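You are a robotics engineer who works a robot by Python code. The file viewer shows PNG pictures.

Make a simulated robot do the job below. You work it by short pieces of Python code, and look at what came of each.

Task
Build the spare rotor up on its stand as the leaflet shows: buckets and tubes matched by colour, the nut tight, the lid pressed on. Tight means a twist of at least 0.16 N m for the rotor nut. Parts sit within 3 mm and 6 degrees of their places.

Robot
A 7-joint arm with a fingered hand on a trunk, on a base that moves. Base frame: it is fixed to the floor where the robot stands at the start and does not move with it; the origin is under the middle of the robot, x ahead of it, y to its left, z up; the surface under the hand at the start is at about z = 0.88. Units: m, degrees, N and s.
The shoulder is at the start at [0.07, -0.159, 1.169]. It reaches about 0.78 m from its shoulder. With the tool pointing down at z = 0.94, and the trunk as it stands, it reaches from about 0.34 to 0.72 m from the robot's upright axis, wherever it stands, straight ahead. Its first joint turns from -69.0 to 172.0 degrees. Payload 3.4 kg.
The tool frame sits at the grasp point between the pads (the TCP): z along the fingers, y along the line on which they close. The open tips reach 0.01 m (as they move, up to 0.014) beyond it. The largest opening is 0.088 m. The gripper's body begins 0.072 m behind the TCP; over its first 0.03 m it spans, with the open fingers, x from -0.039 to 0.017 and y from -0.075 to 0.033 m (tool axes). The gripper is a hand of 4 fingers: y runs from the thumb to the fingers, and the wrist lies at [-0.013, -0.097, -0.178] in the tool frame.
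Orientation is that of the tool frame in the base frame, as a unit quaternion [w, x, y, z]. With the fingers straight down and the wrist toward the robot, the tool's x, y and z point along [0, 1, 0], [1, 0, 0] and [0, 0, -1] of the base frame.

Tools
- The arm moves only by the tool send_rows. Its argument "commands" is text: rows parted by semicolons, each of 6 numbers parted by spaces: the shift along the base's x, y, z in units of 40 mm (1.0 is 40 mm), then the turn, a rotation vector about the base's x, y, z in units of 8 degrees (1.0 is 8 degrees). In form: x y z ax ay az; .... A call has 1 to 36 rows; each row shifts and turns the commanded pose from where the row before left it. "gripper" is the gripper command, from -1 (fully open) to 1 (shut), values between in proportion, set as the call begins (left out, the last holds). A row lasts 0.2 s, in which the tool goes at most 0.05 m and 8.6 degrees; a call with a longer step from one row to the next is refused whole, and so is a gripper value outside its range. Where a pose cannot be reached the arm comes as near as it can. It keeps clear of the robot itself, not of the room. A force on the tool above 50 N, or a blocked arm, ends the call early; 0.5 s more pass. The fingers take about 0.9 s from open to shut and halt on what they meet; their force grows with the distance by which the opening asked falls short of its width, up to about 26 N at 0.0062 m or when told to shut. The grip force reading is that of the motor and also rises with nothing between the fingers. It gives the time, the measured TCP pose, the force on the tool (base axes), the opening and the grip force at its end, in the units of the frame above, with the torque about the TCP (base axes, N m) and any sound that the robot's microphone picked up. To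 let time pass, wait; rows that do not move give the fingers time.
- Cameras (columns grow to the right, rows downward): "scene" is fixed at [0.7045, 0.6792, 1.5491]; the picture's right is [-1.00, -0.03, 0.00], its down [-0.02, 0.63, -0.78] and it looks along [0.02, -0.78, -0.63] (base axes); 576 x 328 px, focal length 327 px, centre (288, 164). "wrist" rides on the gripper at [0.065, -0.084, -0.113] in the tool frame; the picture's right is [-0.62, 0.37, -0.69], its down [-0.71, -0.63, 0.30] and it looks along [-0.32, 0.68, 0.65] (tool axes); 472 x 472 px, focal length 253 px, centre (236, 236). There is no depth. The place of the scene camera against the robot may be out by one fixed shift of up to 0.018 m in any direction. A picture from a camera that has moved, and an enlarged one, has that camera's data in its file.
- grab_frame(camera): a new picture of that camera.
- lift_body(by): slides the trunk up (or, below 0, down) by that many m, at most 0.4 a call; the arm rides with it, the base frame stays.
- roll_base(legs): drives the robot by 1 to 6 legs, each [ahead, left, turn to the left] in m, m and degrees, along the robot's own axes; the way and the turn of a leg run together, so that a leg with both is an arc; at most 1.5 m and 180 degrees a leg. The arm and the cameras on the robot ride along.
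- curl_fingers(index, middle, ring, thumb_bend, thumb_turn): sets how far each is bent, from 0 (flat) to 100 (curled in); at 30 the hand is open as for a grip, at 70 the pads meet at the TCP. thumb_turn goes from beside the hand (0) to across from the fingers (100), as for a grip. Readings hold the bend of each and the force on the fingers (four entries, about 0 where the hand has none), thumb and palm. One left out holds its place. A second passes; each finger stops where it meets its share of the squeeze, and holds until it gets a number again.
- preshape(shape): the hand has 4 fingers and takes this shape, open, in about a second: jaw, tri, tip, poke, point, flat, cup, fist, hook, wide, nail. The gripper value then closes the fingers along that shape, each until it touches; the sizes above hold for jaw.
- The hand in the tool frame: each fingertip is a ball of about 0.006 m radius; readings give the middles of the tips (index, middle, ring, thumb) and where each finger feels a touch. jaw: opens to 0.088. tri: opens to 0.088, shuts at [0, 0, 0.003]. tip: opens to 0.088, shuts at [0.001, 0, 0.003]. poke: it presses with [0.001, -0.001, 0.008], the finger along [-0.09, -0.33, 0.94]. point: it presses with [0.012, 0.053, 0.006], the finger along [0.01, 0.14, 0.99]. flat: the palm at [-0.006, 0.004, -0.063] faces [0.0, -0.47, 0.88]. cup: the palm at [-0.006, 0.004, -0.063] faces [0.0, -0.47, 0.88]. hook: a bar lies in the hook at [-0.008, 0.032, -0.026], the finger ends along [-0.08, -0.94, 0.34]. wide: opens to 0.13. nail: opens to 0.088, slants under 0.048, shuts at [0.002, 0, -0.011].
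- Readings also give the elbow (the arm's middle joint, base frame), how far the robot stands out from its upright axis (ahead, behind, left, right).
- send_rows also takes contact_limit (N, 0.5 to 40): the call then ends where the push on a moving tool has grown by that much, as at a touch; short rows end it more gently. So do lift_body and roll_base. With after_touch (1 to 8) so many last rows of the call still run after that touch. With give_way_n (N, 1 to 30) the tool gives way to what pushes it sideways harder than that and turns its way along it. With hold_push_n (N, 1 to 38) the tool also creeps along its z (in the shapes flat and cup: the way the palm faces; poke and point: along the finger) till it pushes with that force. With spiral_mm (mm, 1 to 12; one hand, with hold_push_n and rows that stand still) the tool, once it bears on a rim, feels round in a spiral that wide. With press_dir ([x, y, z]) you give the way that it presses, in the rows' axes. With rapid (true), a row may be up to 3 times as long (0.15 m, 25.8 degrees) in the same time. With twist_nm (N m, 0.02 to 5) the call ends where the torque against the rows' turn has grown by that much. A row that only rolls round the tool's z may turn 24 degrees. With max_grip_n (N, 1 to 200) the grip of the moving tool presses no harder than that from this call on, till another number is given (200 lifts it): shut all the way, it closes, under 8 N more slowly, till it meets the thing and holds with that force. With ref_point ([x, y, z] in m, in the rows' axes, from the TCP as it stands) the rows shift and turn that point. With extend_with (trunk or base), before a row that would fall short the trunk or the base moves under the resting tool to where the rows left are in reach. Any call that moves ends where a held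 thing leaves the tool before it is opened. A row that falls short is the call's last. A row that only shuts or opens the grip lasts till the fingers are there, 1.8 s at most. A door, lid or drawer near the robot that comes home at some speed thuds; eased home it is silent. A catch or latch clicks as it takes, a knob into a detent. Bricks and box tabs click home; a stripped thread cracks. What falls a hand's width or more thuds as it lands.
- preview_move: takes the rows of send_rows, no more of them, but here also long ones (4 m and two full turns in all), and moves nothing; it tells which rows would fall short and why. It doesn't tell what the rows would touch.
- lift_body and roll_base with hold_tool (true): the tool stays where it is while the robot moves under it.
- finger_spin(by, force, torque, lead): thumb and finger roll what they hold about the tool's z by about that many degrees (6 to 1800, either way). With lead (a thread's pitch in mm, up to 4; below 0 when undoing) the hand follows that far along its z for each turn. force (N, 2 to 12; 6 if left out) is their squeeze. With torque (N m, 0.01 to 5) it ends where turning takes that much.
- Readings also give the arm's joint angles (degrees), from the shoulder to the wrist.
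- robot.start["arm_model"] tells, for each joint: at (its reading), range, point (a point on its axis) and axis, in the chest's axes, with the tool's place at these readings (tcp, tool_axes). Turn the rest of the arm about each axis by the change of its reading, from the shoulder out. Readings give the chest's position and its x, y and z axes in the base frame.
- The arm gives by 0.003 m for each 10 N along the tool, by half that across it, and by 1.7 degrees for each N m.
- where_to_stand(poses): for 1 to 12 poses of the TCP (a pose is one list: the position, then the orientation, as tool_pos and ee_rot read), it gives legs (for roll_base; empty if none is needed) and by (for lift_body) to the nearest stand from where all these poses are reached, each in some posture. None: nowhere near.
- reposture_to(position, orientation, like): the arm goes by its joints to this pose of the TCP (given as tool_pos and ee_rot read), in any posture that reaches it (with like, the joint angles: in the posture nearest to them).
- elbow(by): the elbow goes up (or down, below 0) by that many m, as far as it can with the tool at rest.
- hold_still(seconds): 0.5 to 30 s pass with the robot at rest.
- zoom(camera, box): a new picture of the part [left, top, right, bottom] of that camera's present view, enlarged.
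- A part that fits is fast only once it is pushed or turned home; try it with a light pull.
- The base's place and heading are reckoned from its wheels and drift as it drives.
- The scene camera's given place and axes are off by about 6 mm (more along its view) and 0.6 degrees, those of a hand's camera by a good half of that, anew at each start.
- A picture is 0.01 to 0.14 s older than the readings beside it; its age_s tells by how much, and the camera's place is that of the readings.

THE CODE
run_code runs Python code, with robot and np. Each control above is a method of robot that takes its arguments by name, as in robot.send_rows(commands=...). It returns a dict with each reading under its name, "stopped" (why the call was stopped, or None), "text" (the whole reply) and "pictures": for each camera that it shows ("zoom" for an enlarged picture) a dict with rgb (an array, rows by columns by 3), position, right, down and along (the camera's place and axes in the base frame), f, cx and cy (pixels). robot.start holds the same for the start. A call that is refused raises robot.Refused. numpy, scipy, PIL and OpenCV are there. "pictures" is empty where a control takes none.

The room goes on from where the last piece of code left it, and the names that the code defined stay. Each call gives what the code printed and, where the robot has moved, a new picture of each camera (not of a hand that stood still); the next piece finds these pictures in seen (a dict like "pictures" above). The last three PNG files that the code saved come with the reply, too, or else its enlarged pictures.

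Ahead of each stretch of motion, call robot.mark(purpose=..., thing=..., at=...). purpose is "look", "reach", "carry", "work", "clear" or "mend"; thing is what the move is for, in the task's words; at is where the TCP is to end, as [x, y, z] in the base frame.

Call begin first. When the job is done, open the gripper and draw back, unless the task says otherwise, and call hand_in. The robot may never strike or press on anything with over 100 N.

Request:
begin()

```text
The code runs in /workdir/runs/start0.
time_s: 0.0
tool_pos: [0.3664, -0.4882, 1.0947]
ee_rot: [0.0, 0.707, 0.707, 0.0]
force: [-0.2, 0.5, -0.1]
wrist_torque: [-0.01, 0.01, -0.02]
finger_gap: 0.0876
grip_force: 0.1
shape: jaw
bend: [30.0, 30.0, 30.0, 30.0, 97.0]
finger forces: [0.1, 0.1, 0.0, 0.1, 0.0, 0.1]
fingertips: [[0.0043, 0.0488, 0.0023], [-0.0099, 0.0501, 0.003], [-0.0234, 0.0502, 0.0], [0.0, -0.0509, 0.0013]]
joint angles: [155.6, 13.4, -64.6, 101.0, 63.9, -56.1, -100.0]
elbow: [0.1904, -0.2522, 1.4076]
trunk travel left (down, up): [-0.791, 0.049]
robot x, y, heading: [-0.0013, 0.0005, 0.1]
stands out: [0.43, 0.225, 0.222, 0.546]
chest position: [0.0005, -0.0025, 1.1673]
chest axes: [[1.0, 0.0, -0.0002], [0.0, 1.0, 0.0016], [0.0002, -0.0016, 1.0]]
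at 0 s; pictures: scene, wrist
```

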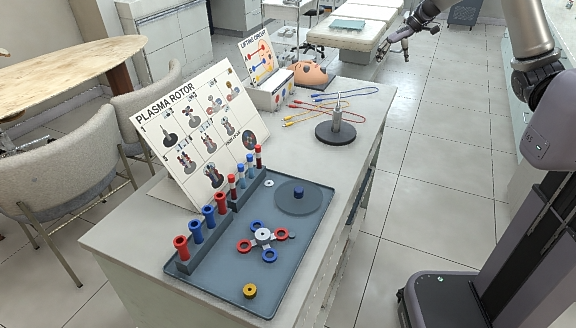

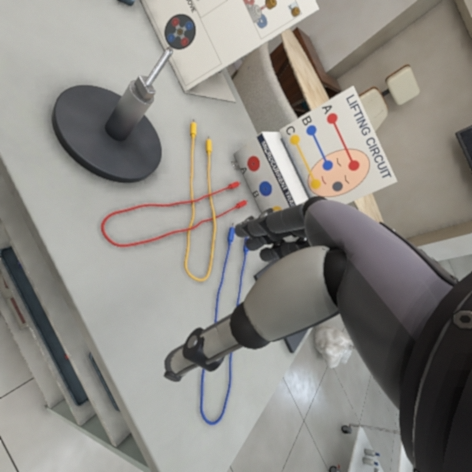

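```python
from PIL import Image
import json
def sv(p,name,scale=1):
    im=Image.fromarray(np.asarray(p['rgb']).astype(np.uint8))
    if scale!=1: im=im.resize((int(im.width*scale),int(im.height*scale)),Image.LANCZOS)
    im.save(name)
for k,v in robot.start.items():
    if k!='pictures': print(k,v)
r=robot.zoom(camera='scene',box=[125,50,275,215])
print(r['text'])
z=r['pictures']['zoom']
print({k:(v if k!='rgb' else v.shape) for k,v in z.items()})
sv(z,'a.png')
r=robot.zoom(camera='scene',box=[155,135,345,325]); sv(r['pictures']['zoom'],'b.png')
r=robot.zoom(camera='scene',box=[275,70,385,165]); sv(r['pictures']['zoom'],'c.png')
```

```text
stopped None
text time_s: 0.0
tool_pos: [0.3664, -0.4882, 1.0947]
ee_rot: [0.0, 0.707, 0.707, 0.0]
force: [-0.2, 0.5, -0.1]
wrist_torque: [-0.01, 0.01, -0.02]
finger_gap: 0.0876
grip_force: 0.1
shape: jaw
bend: [30.0, 30.0, 30.0, 30.0, 97.0]
finger forces: [0.1, 0.1, 0.0, 0.1, 0.0, 0.1]
fingertips: [[0.0043, 0.0488, 0.0023], [-0.0099, 0.0501, 0.003], [-0.0234, 0.0502, 0.0], [0.0, -0.0509, 0.0013]]
joint angles: [155.6, 13.4, -64.6, 101.0, 63.9, -56.1, -100.0]
elbow: [0.1904, -0.2522, 1.4076]
trunk travel left (down, up): [-0.791, 0.049]
robot x, y, heading: [-0.0013, 0.0005, 0.1]
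stands out: [0.43, 0.225, 0.222, 0.546]
chest position: [0.0005, -0.0025, 1.1673]
chest axes: [[1.0, 0.0, -0.0002], [0.0, 1.0, 0.0016], [0.0002, -0.0016, 1.0]]
time_s 0.0
tool_pos [0.3664, -0.4882, 1.0947]
ee_rot [0.0, 0.707, 0.707, 0.0]
force [-0.2, 0.5, -0.1]
wrist_torque [-0.01, 0.01, -0.02]
finger_gap 0.0876
grip_force 0.1
shape jaw
bend [30.0, 30.0, 30.0, 30.0, 97.0]
finger forces [0.1, 0.1, 0.0, 0.1, 0.0, 0.1]
fingertips [[0.0043, 0.0488, 0.0023], [-0.0099, 0.0501, 0.003], [-0.0234, 0.0502, 0.0], [0.0, -0.0509, 0.0013]]
joint angles [155.6, 13.4, -64.6, 101.0, 63.9, -56.1, -100.0]
elbow [0.1904, -0.2522, 1.4076]
trunk travel left (down, up) [-0.791, 0.049]
robot x, y, heading [-0.0013, 0.0005, 0.1]
stands out [0.43, 0.225, 0.222, 0.546]
chest position [0.0005, -0.0025, 1.1673]
chest axes [[1.0, 0.0, -0.0002], [0.0, 1.0, 0.0016], [0.0002, -0.0016, 1.0]]
arm_model {'at': [155.64, 13.43, -64.6, 101.02, 63.86, -56.11, -99.96], 'range': [[-66.0, 170.0], [-23.0, 147.0], [-147.0, 147.0], [2.0, 144.0], [-164.0, 164.0], [-115.0, 115.0], [-172.0, 172.0]], 'point': [[0.0698, -0.0903, 0.0004], [0.0698, -0.1569, 0.0005], [0.1034, -0.1763, 0.0749], [0.1906, -0.2466, 0.238], [0.2243, -0.3345, 0.2114], [0.2684, -0.4973, 0.1062], [0.3016, -0.4974, 0.0623]], 'axis': [[0.0, -1.0, 0.0016], [0.9111, -0.0007, -0.4123], [0.401, -0.2309, 0.8865], [0.8641, 0.4168, -0.2823], [0.222, -0.8189, -0.5293], [-0.7862, 0.1707, -0.5939], [0.6026, -0.0017, -0.7981]], 'slides': [False, False, False, False, False, False, False], 'tcp': [0.3655, -0.4851, -0.0716], 'tool_axes': [[-0.0008, 1.0, -0.0028], [1.0, 0.0008, 0.0009], [0.0009, -0.0028, -1.0]]}
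1.99 times; it has an f, cx and cy of its own
{'position': array([0.7045, 0.6792, 1.5491]), 'right': array([-0.9996, -0.0294,  0.    ]), 'down': array([-0.0184,  0.6276, -0.7783]), 'along': array([ 0.0229, -0.778 , -0.6279]), 'f': 650.8, 'cx': 462.9, 'cy': 226.6, 'age_s': 0.038, 'rgb': (328, 576, 3)}
at 0 s; pictures: a.png, b.png, c.png
```

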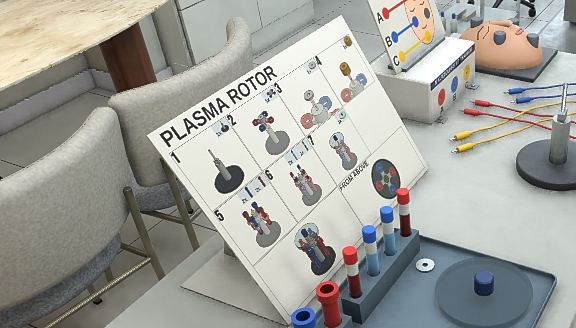

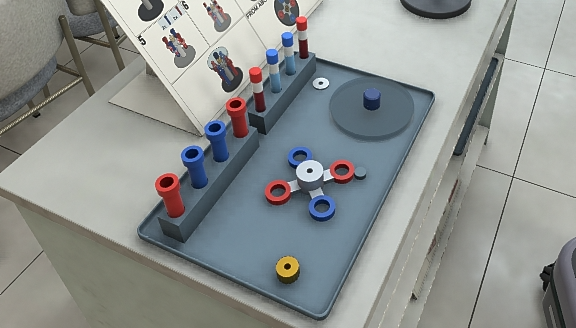

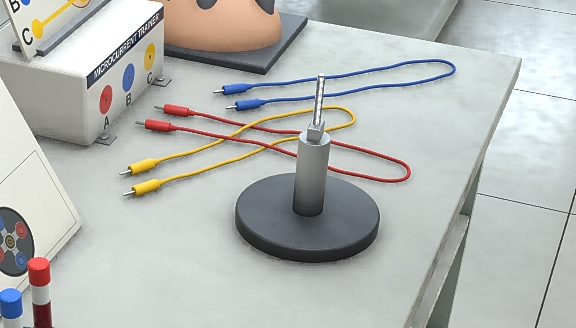

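```python
def zm(cam,box,name,scale=1):
    r=robot.zoom(camera=cam,box=box); z=r['pictures']['zoom']; sv(z,name,scale); return z
z=zm('scene',[140,85,215,150],'a.png',2)
z=zm('scene',[180,70,255,135],'b.png',2)
z=zm('scene',[170,125,265,190],'c.png',2)
```

```text
at 0 s; pictures: a.png, b.png, c.png
```

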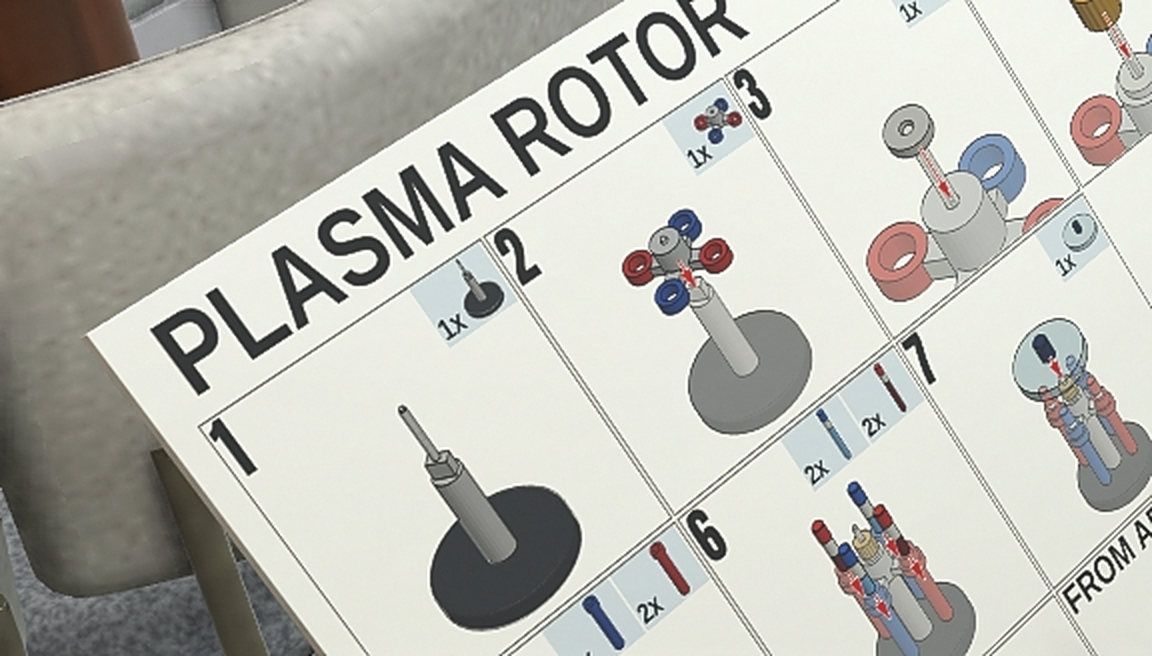

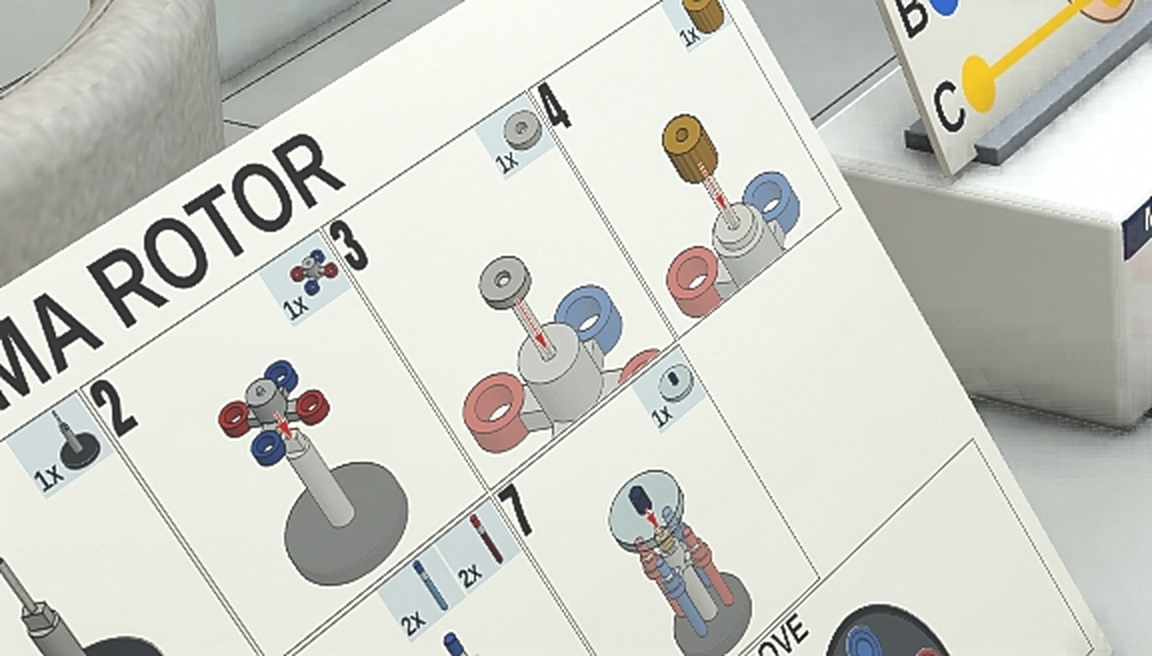

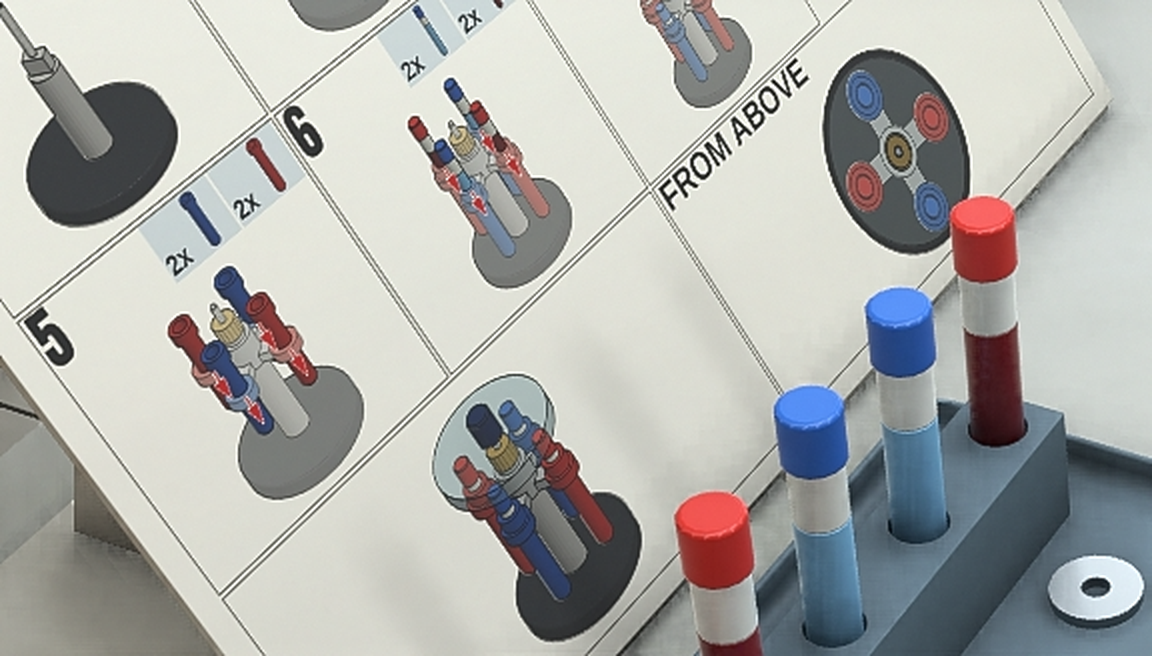

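```python
Z={}
Z['stand']=zm('scene',[300,90,375,150],'a.png',2)
Z['hub']=zm('scene',[225,212,305,270],'b.png',2)
Z['lid']=zm('scene',[255,168,335,222],'c.png',2)
for k in Z: print(k,{kk:v for kk,v in Z[k].items() if kk in('f','cx','cy')})
```

```text
stand {'f': 1789.7, 'cx': 17.4, 'cy': 404.5}
hub {'f': 1851.4, 'cx': 418.1, 'cy': -271.4}
lid {'f': 1988.6, 'cx': 245.5, 'cy': -24.3}
at 0 s; pictures: a.png, b.png, c.png
```

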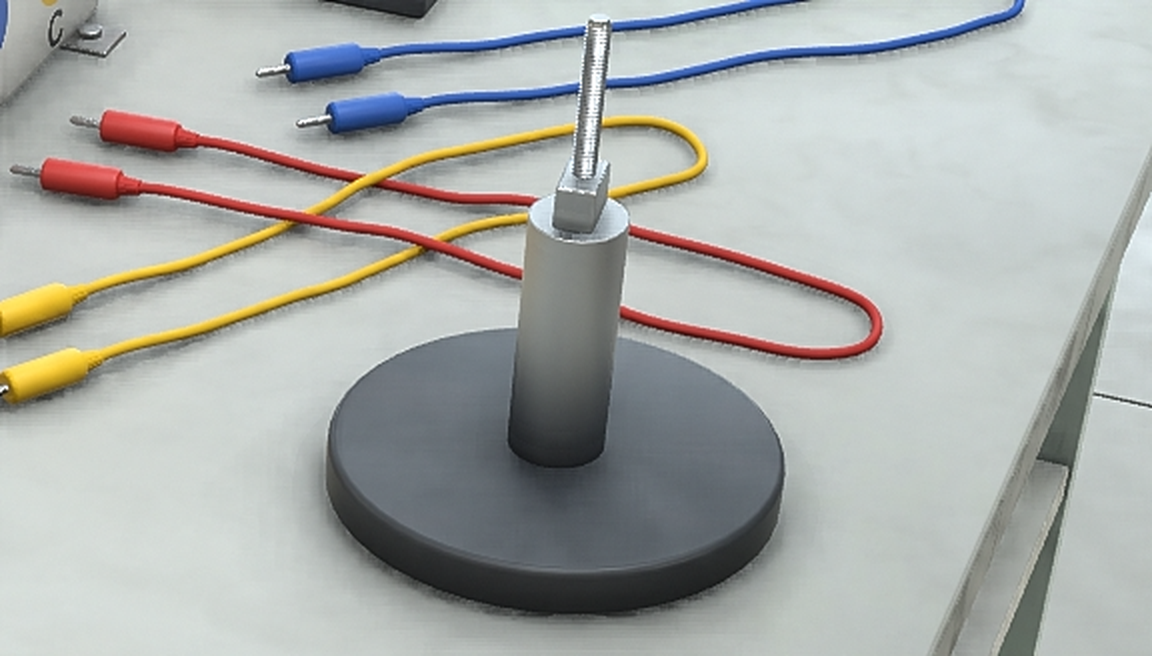

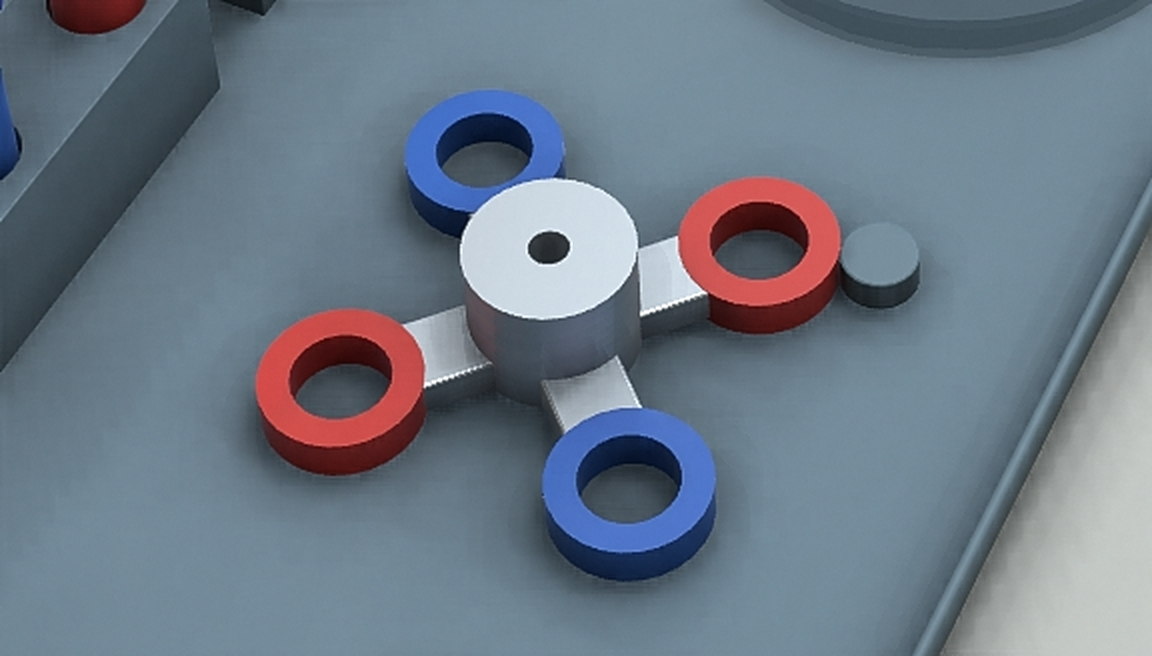

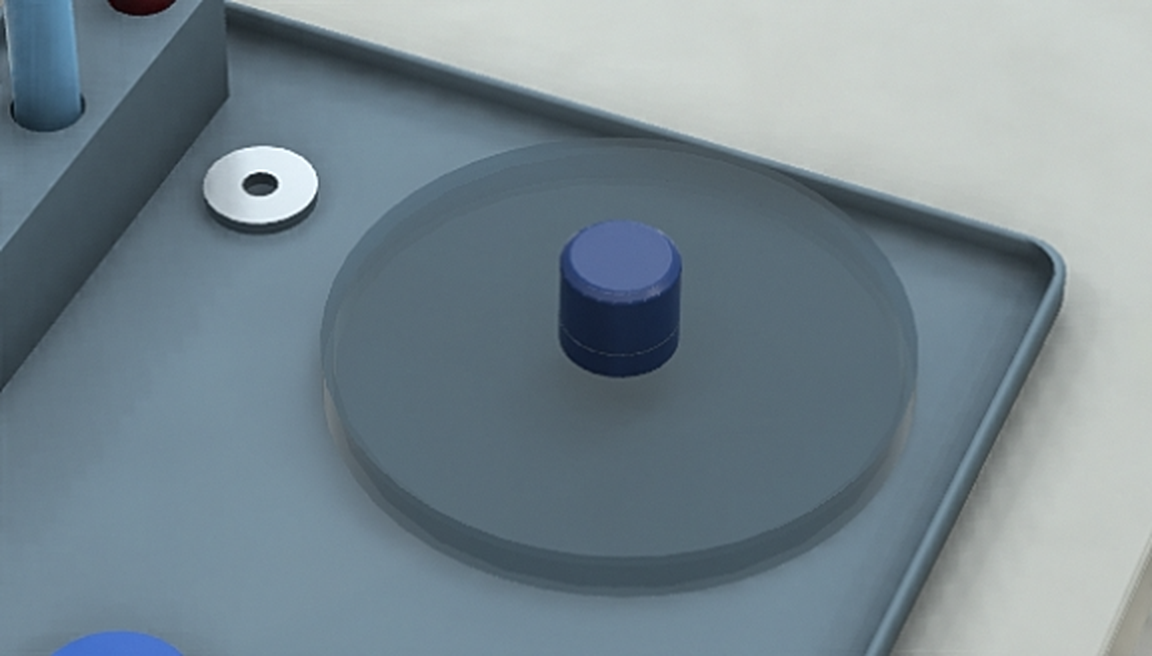

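```python
Z['nut']=zm('scene',[225,275,275,305],'a.png',2)
Z['buck']=zm('scene',[160,185,245,280],'b.png',2)
Z['tubes']=zm('scene',[215,138,285,215],'c.png',2)
for k in Z: print(k,{kk:v for kk,v in Z[k].items() if kk in('f','cx','cy')})
```

```text
stand {'f': 1789.7, 'cx': 17.4, 'cy': 404.5}
hub {'f': 1851.4, 'cx': 418.1, 'cy': -271.4}
lid {'f': 1988.6, 'cx': 245.5, 'cy': -24.3}
nut {'f': 3579.4, 'cx': 703.5, 'cy': -1213.6}
buck {'f': 1130.3, 'cx': 583.2, 'cy': -72.5}
tubes {'f': 1394.6, 'cx': 449.9, 'cy': 110.8}
at 0 s; pictures: a.png, b.png, c.png
```

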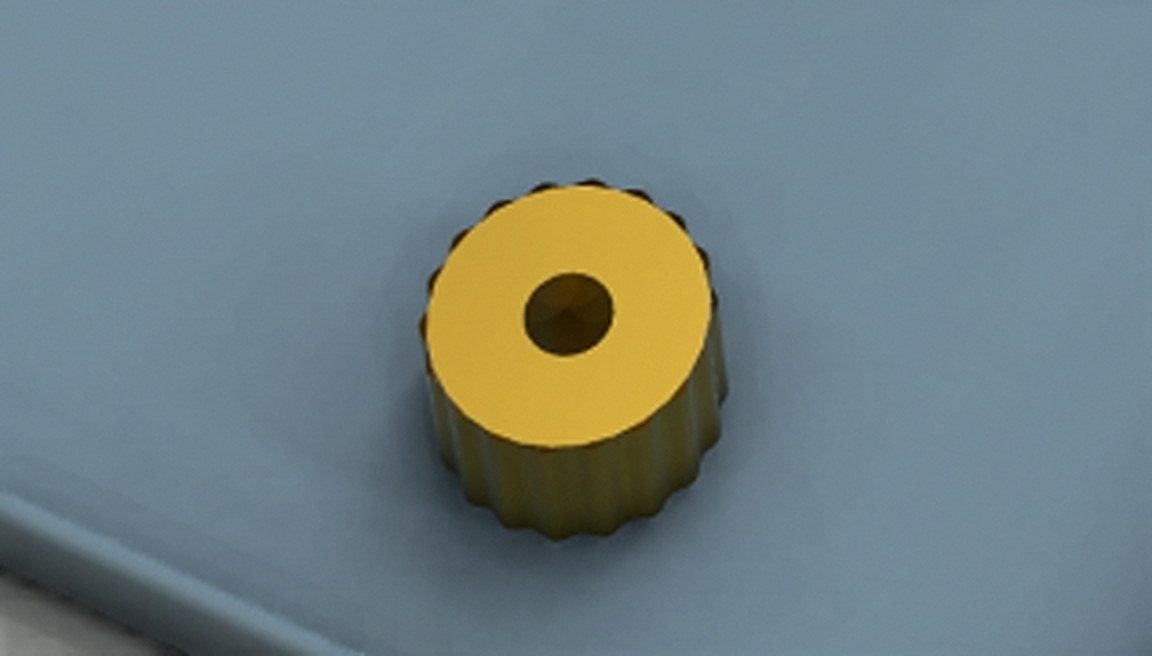

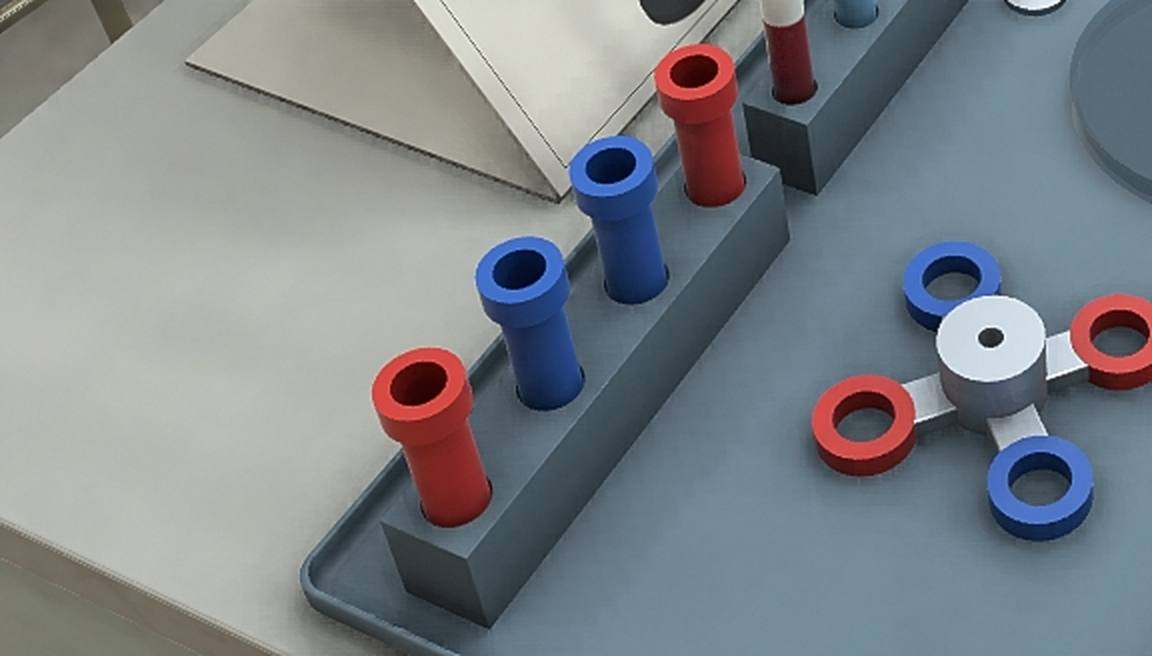

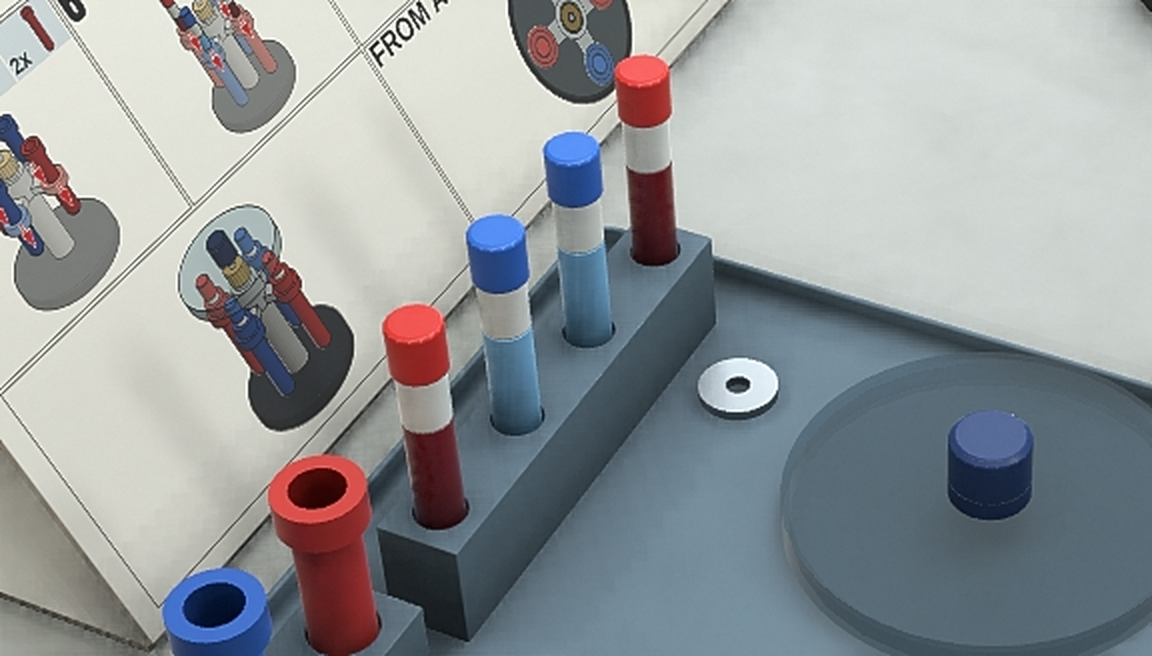

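```python
def ray(p,u,v,s=1):
    u=u/s; v=v/s
    d=np.array(p['along'])+np.array(p['right'])*(u-p['cx'])/p['f']+np.array(p['down'])*(v-p['cy'])/p['f']
    return np.array(p['position'],float), d/np.linalg.norm(d)
def onz(p,u,v,z,s=1):
    o,d=ray(p,u,v,s); return o+d*(z-o[2])/d[2]
def proj(p,X,s=1):
    X=np.atleast_2d(X)-np.array(p['position'])
    a=X@np.array(p['along'])
    return np.c_[p['cx']+p['f']*(X@np.array(p['right']))/a, p['cy']+p['f']*(X@np.array(p['down']))/a]*s
def tri(rays):
    A=np.zeros((3,3));b=np.zeros(3)
    for o,d in rays:
        M=np.eye(3)-np.outer(d,d);A+=M;b+=M@o
    X=np.linalg.solve(A,b)
    return X,[np.linalg.norm((np.eye(3)-np.outer(d,d))@(X-o)) for o,d in rays]
np.set_printoptions(precision=4,suppress=True,linewidth=150)
W0=zm('wrist',[40,35,200,195],'a.png',2)
print({k:(v if k!='rgb' else v.shape) for k,v in W0.items()})
print('stand base top',onz(Z['stand'],556,448,0.895,2))
print('hub top',onz(Z['hub'],549,247,0.915,2))
print('lid knob',onz(Z['lid'],621,257,0.92,2))
print('washer',onz(Z['lid'],260,184,0.888,2))
print('nut',onz(Z['nut'],569,314,0.90,2))
for u,v in [(419,383),(519,269),(611,164),(694,70)]: print('b',onz(Z['buck'],u,v,0.96,2))
for u,v in [(414,323),(496,231),(572,146),(643,70)]: print('t',onz(Z['tubes'],u,v,0.98,2))
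```

```text
{'position': array([ 0.283 , -0.4241,  1.2066]), 'right': array([ 0.3686, -0.6201,  0.6924]), 'down': array([-0.6296, -0.7146, -0.3049]), 'along': array([ 0.6839, -0.3236, -0.6539]), 'f': 745.2, 'cx': 578.2, 'cy': 593.0, 'age_s': 0.02, 'rgb': (472, 472, 3)}
stand base top [ 0.5607 -0.3275  0.895 ]
hub top [0.7816 0.1665 0.915 ]
lid knob [0.6943 0.0107 0.92  ]
washer [ 0.7829 -0.0469  0.888 ]
nut [0.7976 0.3047 0.9   ]
b [0.9585 0.2269 0.96  ]
b [0.9383 0.1786 0.96  ]
b [0.9179 0.1296 0.96  ]
b [0.8976 0.0815 0.96  ]
t [0.8748 0.0287 0.98  ]
t [ 0.8557 -0.0173  0.98  ]
t [ 0.8366 -0.0632  0.98  ]
t [ 0.8172 -0.1074  0.98  ]
at 0 s; pictures: a.png
```

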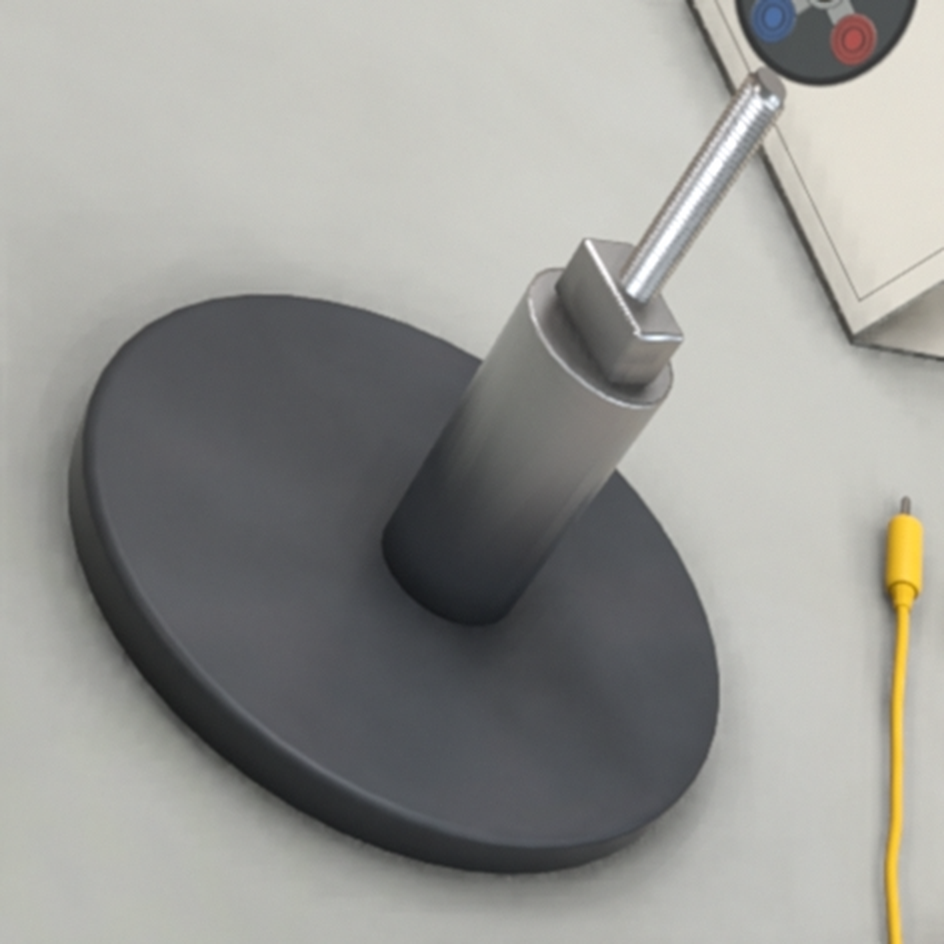

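```python
print('stud top',tri([ray(Z['stand'],599,19,2),ray(W0,769,83,2)]))
print('stud bottom',tri([ray(Z['stand'],586,175,2),ray(W0,636,290,2)]))
print('base top ctr',tri([ray(Z['stand'],556,445,2),ray(W0,447,560,2)]))
Z['key']=zm('scene',[325,88,352,118],'a.png',2)
z=zm('scene',[170,98,212,134],'b.png',2)
W0k=zm('wrist',[120,40,185,110],'c.png',2)
```

```text
stud top (array([ 0.5605, -0.3288,  1.0483]), [np.float64(0.0017971802240464342), np.float64(0.001797180224046634)])
stud bottom (array([ 0.56  , -0.3288,  0.9959]), [np.float64(0.0005596423674065936), np.float64(0.0005596423674067229)])
base top ctr (array([ 0.5615, -0.3258,  0.8977]), [np.float64(0.0005377047185477101), np.float64(0.0005377047185477784)])
at 0 s; pictures: a.png, b.png, c.png
```

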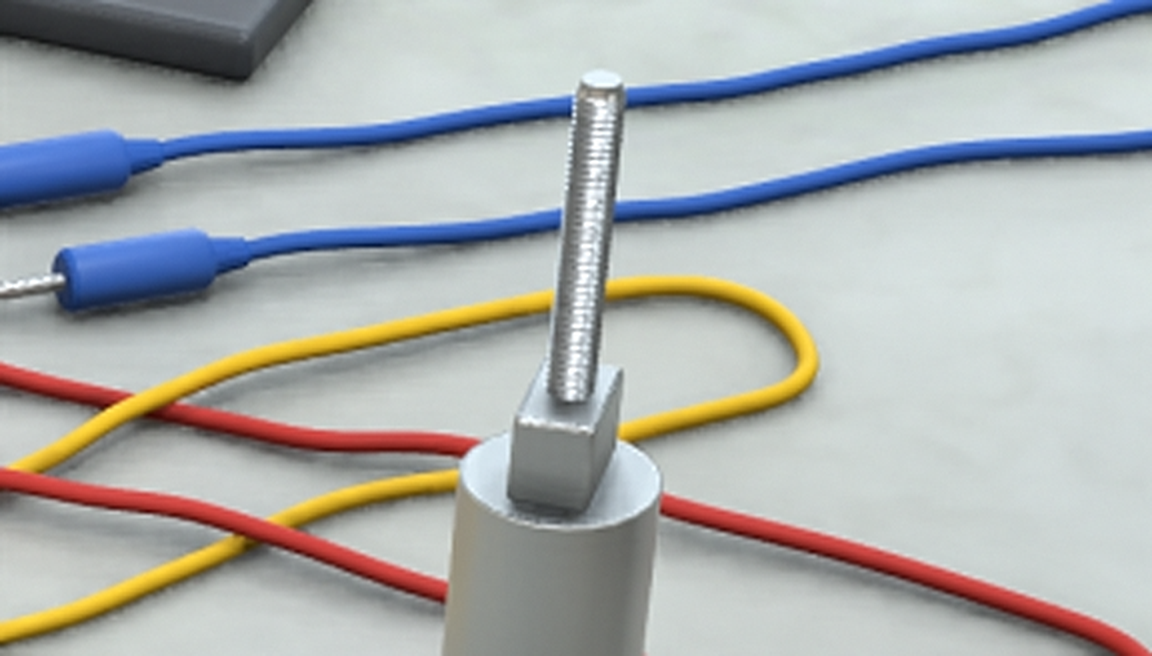

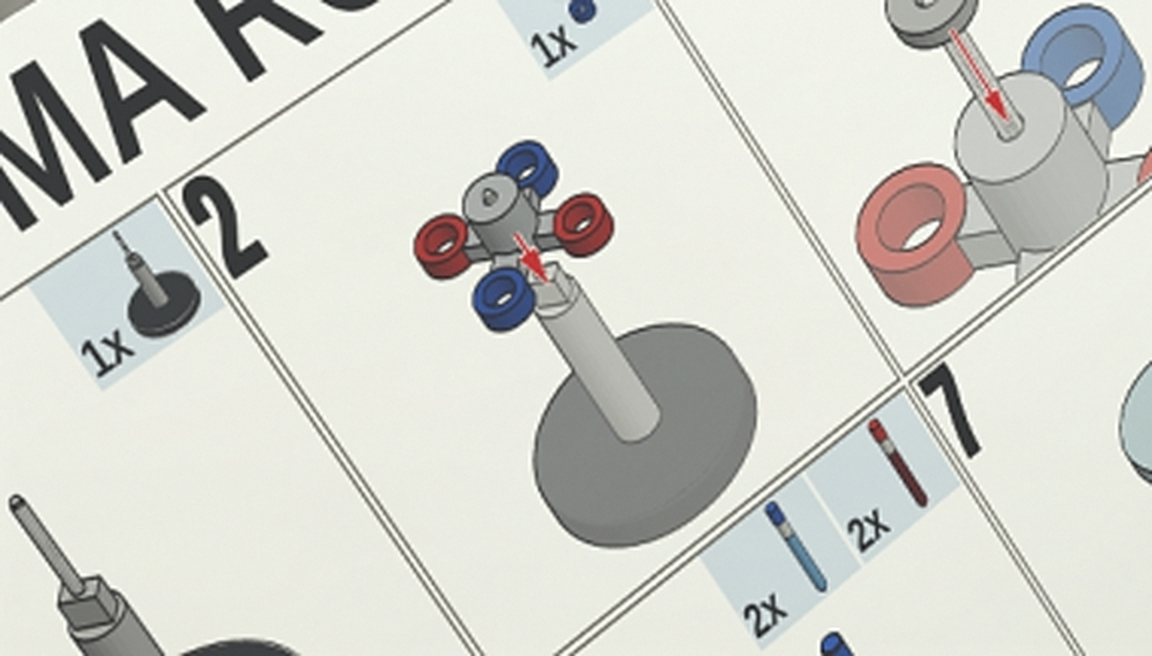

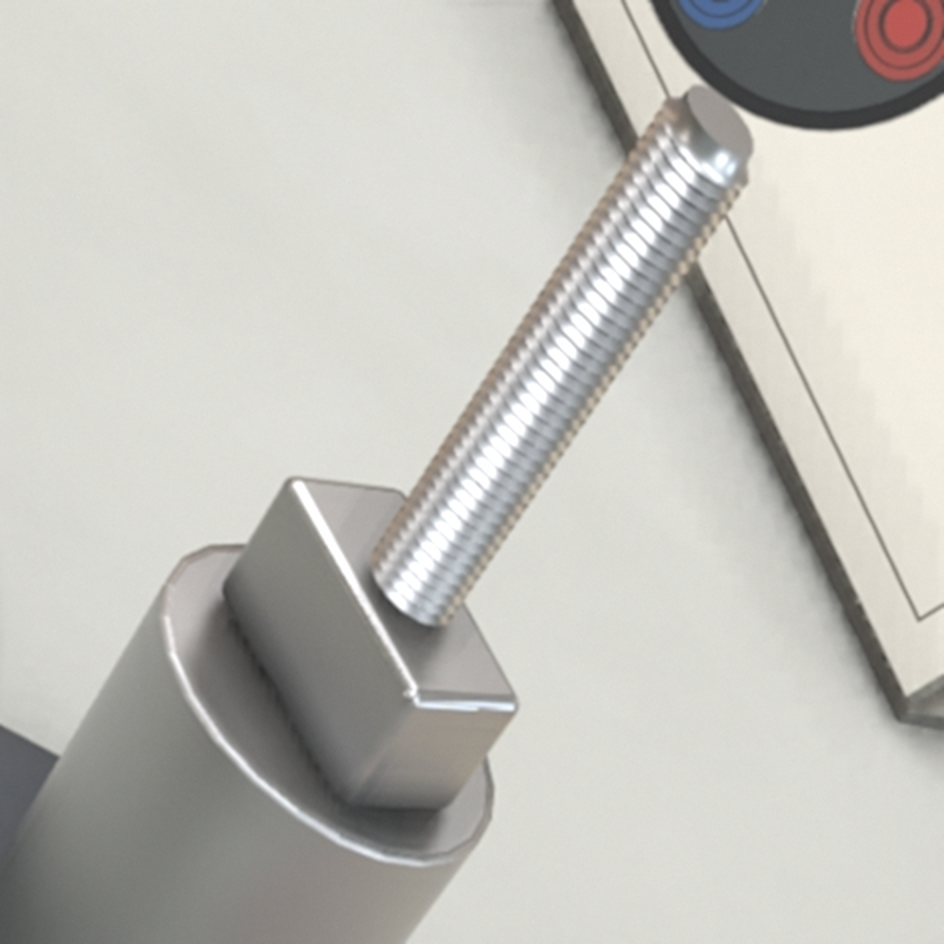

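```python
import cv2
k=[onz(W0k,u,v,0.996,2) for u,v in [(293,479),(398,489),(518,704),(412,696)]]
print(np.array(k)); 
for i in range(4):
    d=k[(i+1)%4]-k[i]; print(np.linalg.norm(d),np.degrees(np.arctan2(d[1],d[0])))
k=[onz(Z['key'],u,v,0.996,2) for u,v in [(514,422),(594,429),(622,369)]]
for i in range(2):
    d=k[(i+1)]-k[i]; print(np.linalg.norm(d),np.degrees(np.arctan2(d[1],d[0])))
# leaflet rectify
def zoom_to_full(z,u,v,s=1):
    return np.array([(u/s-z['cx'])/z['f']*327+288,(v/s-z['cy'])/z['f']*327+164])
# corners of leaflet in full px
zz=robot.zoom(camera='scene',box=[125,50,275,215])['pictures']['zoom']
c=[zoom_to_full(zz,*p) for p in [(148,137),(342,16),(428,170),(289,328)]]
print(c)
H=cv2.getPerspectiveTransform(np.float32([[0,0],[1400,0],[1400,1200],[0,1200]]),np.float32([c[0],c[1],c[2],[200,215]]))
out=np.zeros((1200,1400,3),np.uint8)
uu,vv=np.meshgrid(np.arange(1400),np.arange(1200))
P=H@np.stack([uu.ravel(),vv.ravel(),np.ones(uu.size)]); fu=(P[0]/P[2]).reshape(uu.shape); fv=(P[1]/P[2]).reshape(uu.shape)
for x0 in (125,175,215):
  for y0 in (55,95,135,175):
    z=robot.zoom(camera='scene',box=[x0-10,y0-5,x0+76,y0+44])['pictures']['zoom']
    mu=(fu-288)/327*z['f']+z['cx']; mv=(fv-164)/327*z['f']+z['cy']
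    im=cv2.remap(np.asarray(z['rgb']).astype(np.uint8),mu.astype(np.float32),mv.astype(np.float32),cv2.INTER_CUBIC)
    m=(mu>3)&(mu<572)&(mv>3)&(mv<324)
    out[m]=im[m]
Image.fromarray(out).save('a.png')
Image.fromarray(out[130:500,0:720]).resize((1440,740),Image.LANCZOS).save('b.png')
```

```text
[[ 0.5567 -0.3173  0.996 ]
 [ 0.5674 -0.3205  0.996 ]
 [ 0.5615 -0.3399  0.996 ]
 [ 0.5505 -0.3362  0.996 ]]
0.01125464118423834 -16.722544402846143
0.020278190534408894 -107.08678303527833
0.011574124933805533 161.37922273159282
0.019899305759235854 72.00458235157981
0.01246343550367576 171.42053303635316
0.020422276766020306 -107.73316239713121
[array([129.7758, 118.9797]), array([227.2528,  58.1822]), array([270.4642, 135.5608]), array([200.6225, 214.9493])]
at 0 s; pictures: a.png, b.png
```

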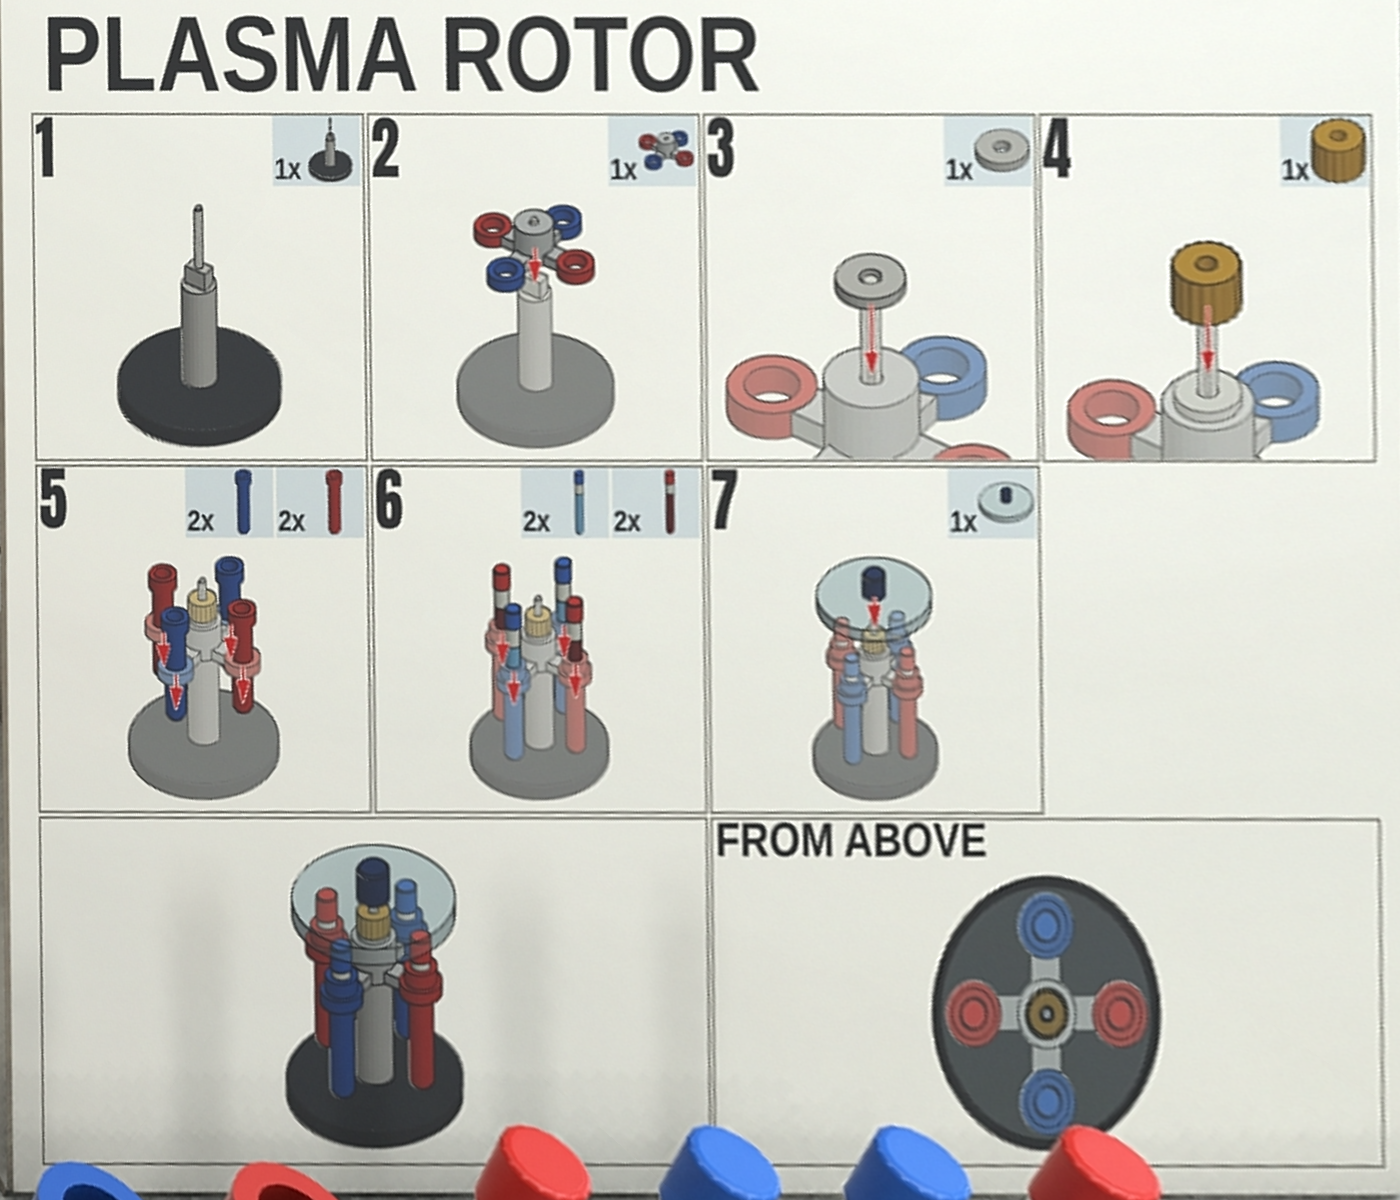

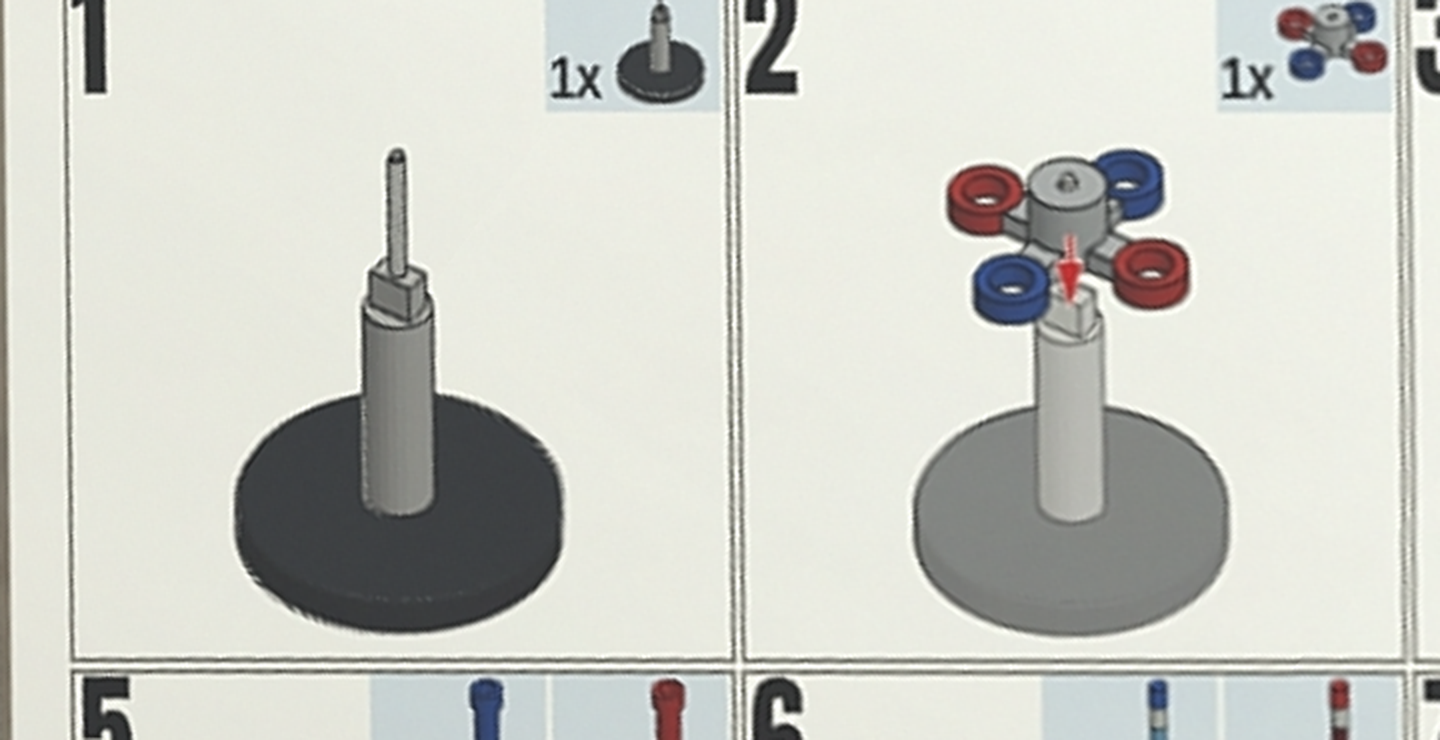

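```python
S0=robot.grab_frame(camera='scene')['pictures']['scene']
sv(S0,'a.png',2.5)
zb=zm('scene',[250,180,576,328],'b.png',2)
for u,v in [(397,88),(370,165),(330,250),(296,326)]:
    X=onz(S0,u,v,0.88); print(X, X[0]*0.922-0.388*X[1])
def fitcirc(p,pts,z,s=2):
    P=np.array([onz(p,u,v,z,s)[:2] for u,v in pts])
    A=np.c_[2*P,np.ones(len(P))]; sol=np.linalg.lstsq(A,(P**2).sum(1),rcond=None)[0]
    return sol[:2],2*np.sqrt(sol[2]+sol[0]**2+sol[1]**2)
for nm,u,v in [('redL',340,377),('redR',759,241),('blueF',485,150),('blueN',629,479)]:
    print(nm,onz(Z['hub'],u,v,0.897,2))
print('hub top',fitcirc(Z['hub'],[(460,255),(549,178),(638,243),(549,319)],0.917))
print('hub hole',fitcirc(Z['hub'],[(528,248),(549,230),(570,246),(549,264)],0.917))
print('ring out',fitcirc(Z['hub'],[(542,487),(629,407),(716,475),(629,553)],0.897))
print('ring in',fitcirc(Z['hub'],[(576,482),(629,435),(682,476),(629,523)],0.897))
print('nut',fitcirc(Z['nut'],[(427,325),(575,185),(712,300),(560,447)],0.905))
print('nut hole',fitcirc(Z['nut'],[(524,318),(570,273),(614,310),(567,356)],0.905))
print('washer',fitcirc(Z['lid'],[(203,187),(260,145),(318,183),(260,224)],0.889))
print('washer hole',fitcirc(Z['lid'],[(242,184),(260,172),(278,183),(260,196)],0.889))
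print('lid',fitcirc(Z['lid'],[(321,345),(620,138),(918,345),(620,557)],0.897))
print('buck',fitcirc(Z['buck'],[(372,390),(425,347),(467,378),(415,421)],0.97))
print('buck in',fitcirc(Z['buck'],[(390,386),(421,361),(447,380),(417,405)],0.97))
print('peg',fitcirc(Z['hub'],[(840,258),(880,222),(920,254),(880,288)],0.895))
```

```text
[ 0.2473 -0.7174  0.88  ] 0.5063123170464118
[ 0.463  -0.1525  0.88  ] 0.4860315379490733
[0.6159 0.1833 0.88  ] 0.4967865765461053
[0.6975 0.37   0.88  ] 0.4995291020824095
redL [0.8254 0.1884 0.897 ]
redR [0.7373 0.1489 0.897 ]
blueF [0.8008 0.1247 0.897 ]
blueN [0.7616 0.2124 0.897 ]
hub top (array([0.7813, 0.1682]), np.float64(0.038225863017707196))
hub hole (array([0.7813, 0.1681]), np.float64(0.009120921520231355))
ring out (array([0.7616, 0.2124]), np.float64(0.03629800659261858))
ring in (array([0.7616, 0.2123]), np.float64(0.021994741315337765))
nut (array([0.7969, 0.3076]), np.float64(0.02755030878466477))
nut hole (array([0.7969, 0.3076]), np.float64(0.008717444754330082))
washer (array([ 0.7827, -0.0458]), np.float64(0.028629707079016242))
washer hole (array([ 0.7828, -0.0458]), np.float64(0.008832268328318979))
lid (array([0.6942, 0.0129]), np.float64(0.1387918785895953))
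buck (array([0.9539, 0.2347]), np.float64(0.029216673066206938))
buck in (array([0.9543, 0.2345]), np.float64(0.01753653487134606))
peg (array([0.7104, 0.1504]), np.float64(0.018123097659510517))
at 0 s; pictures: a.png, b.png
```

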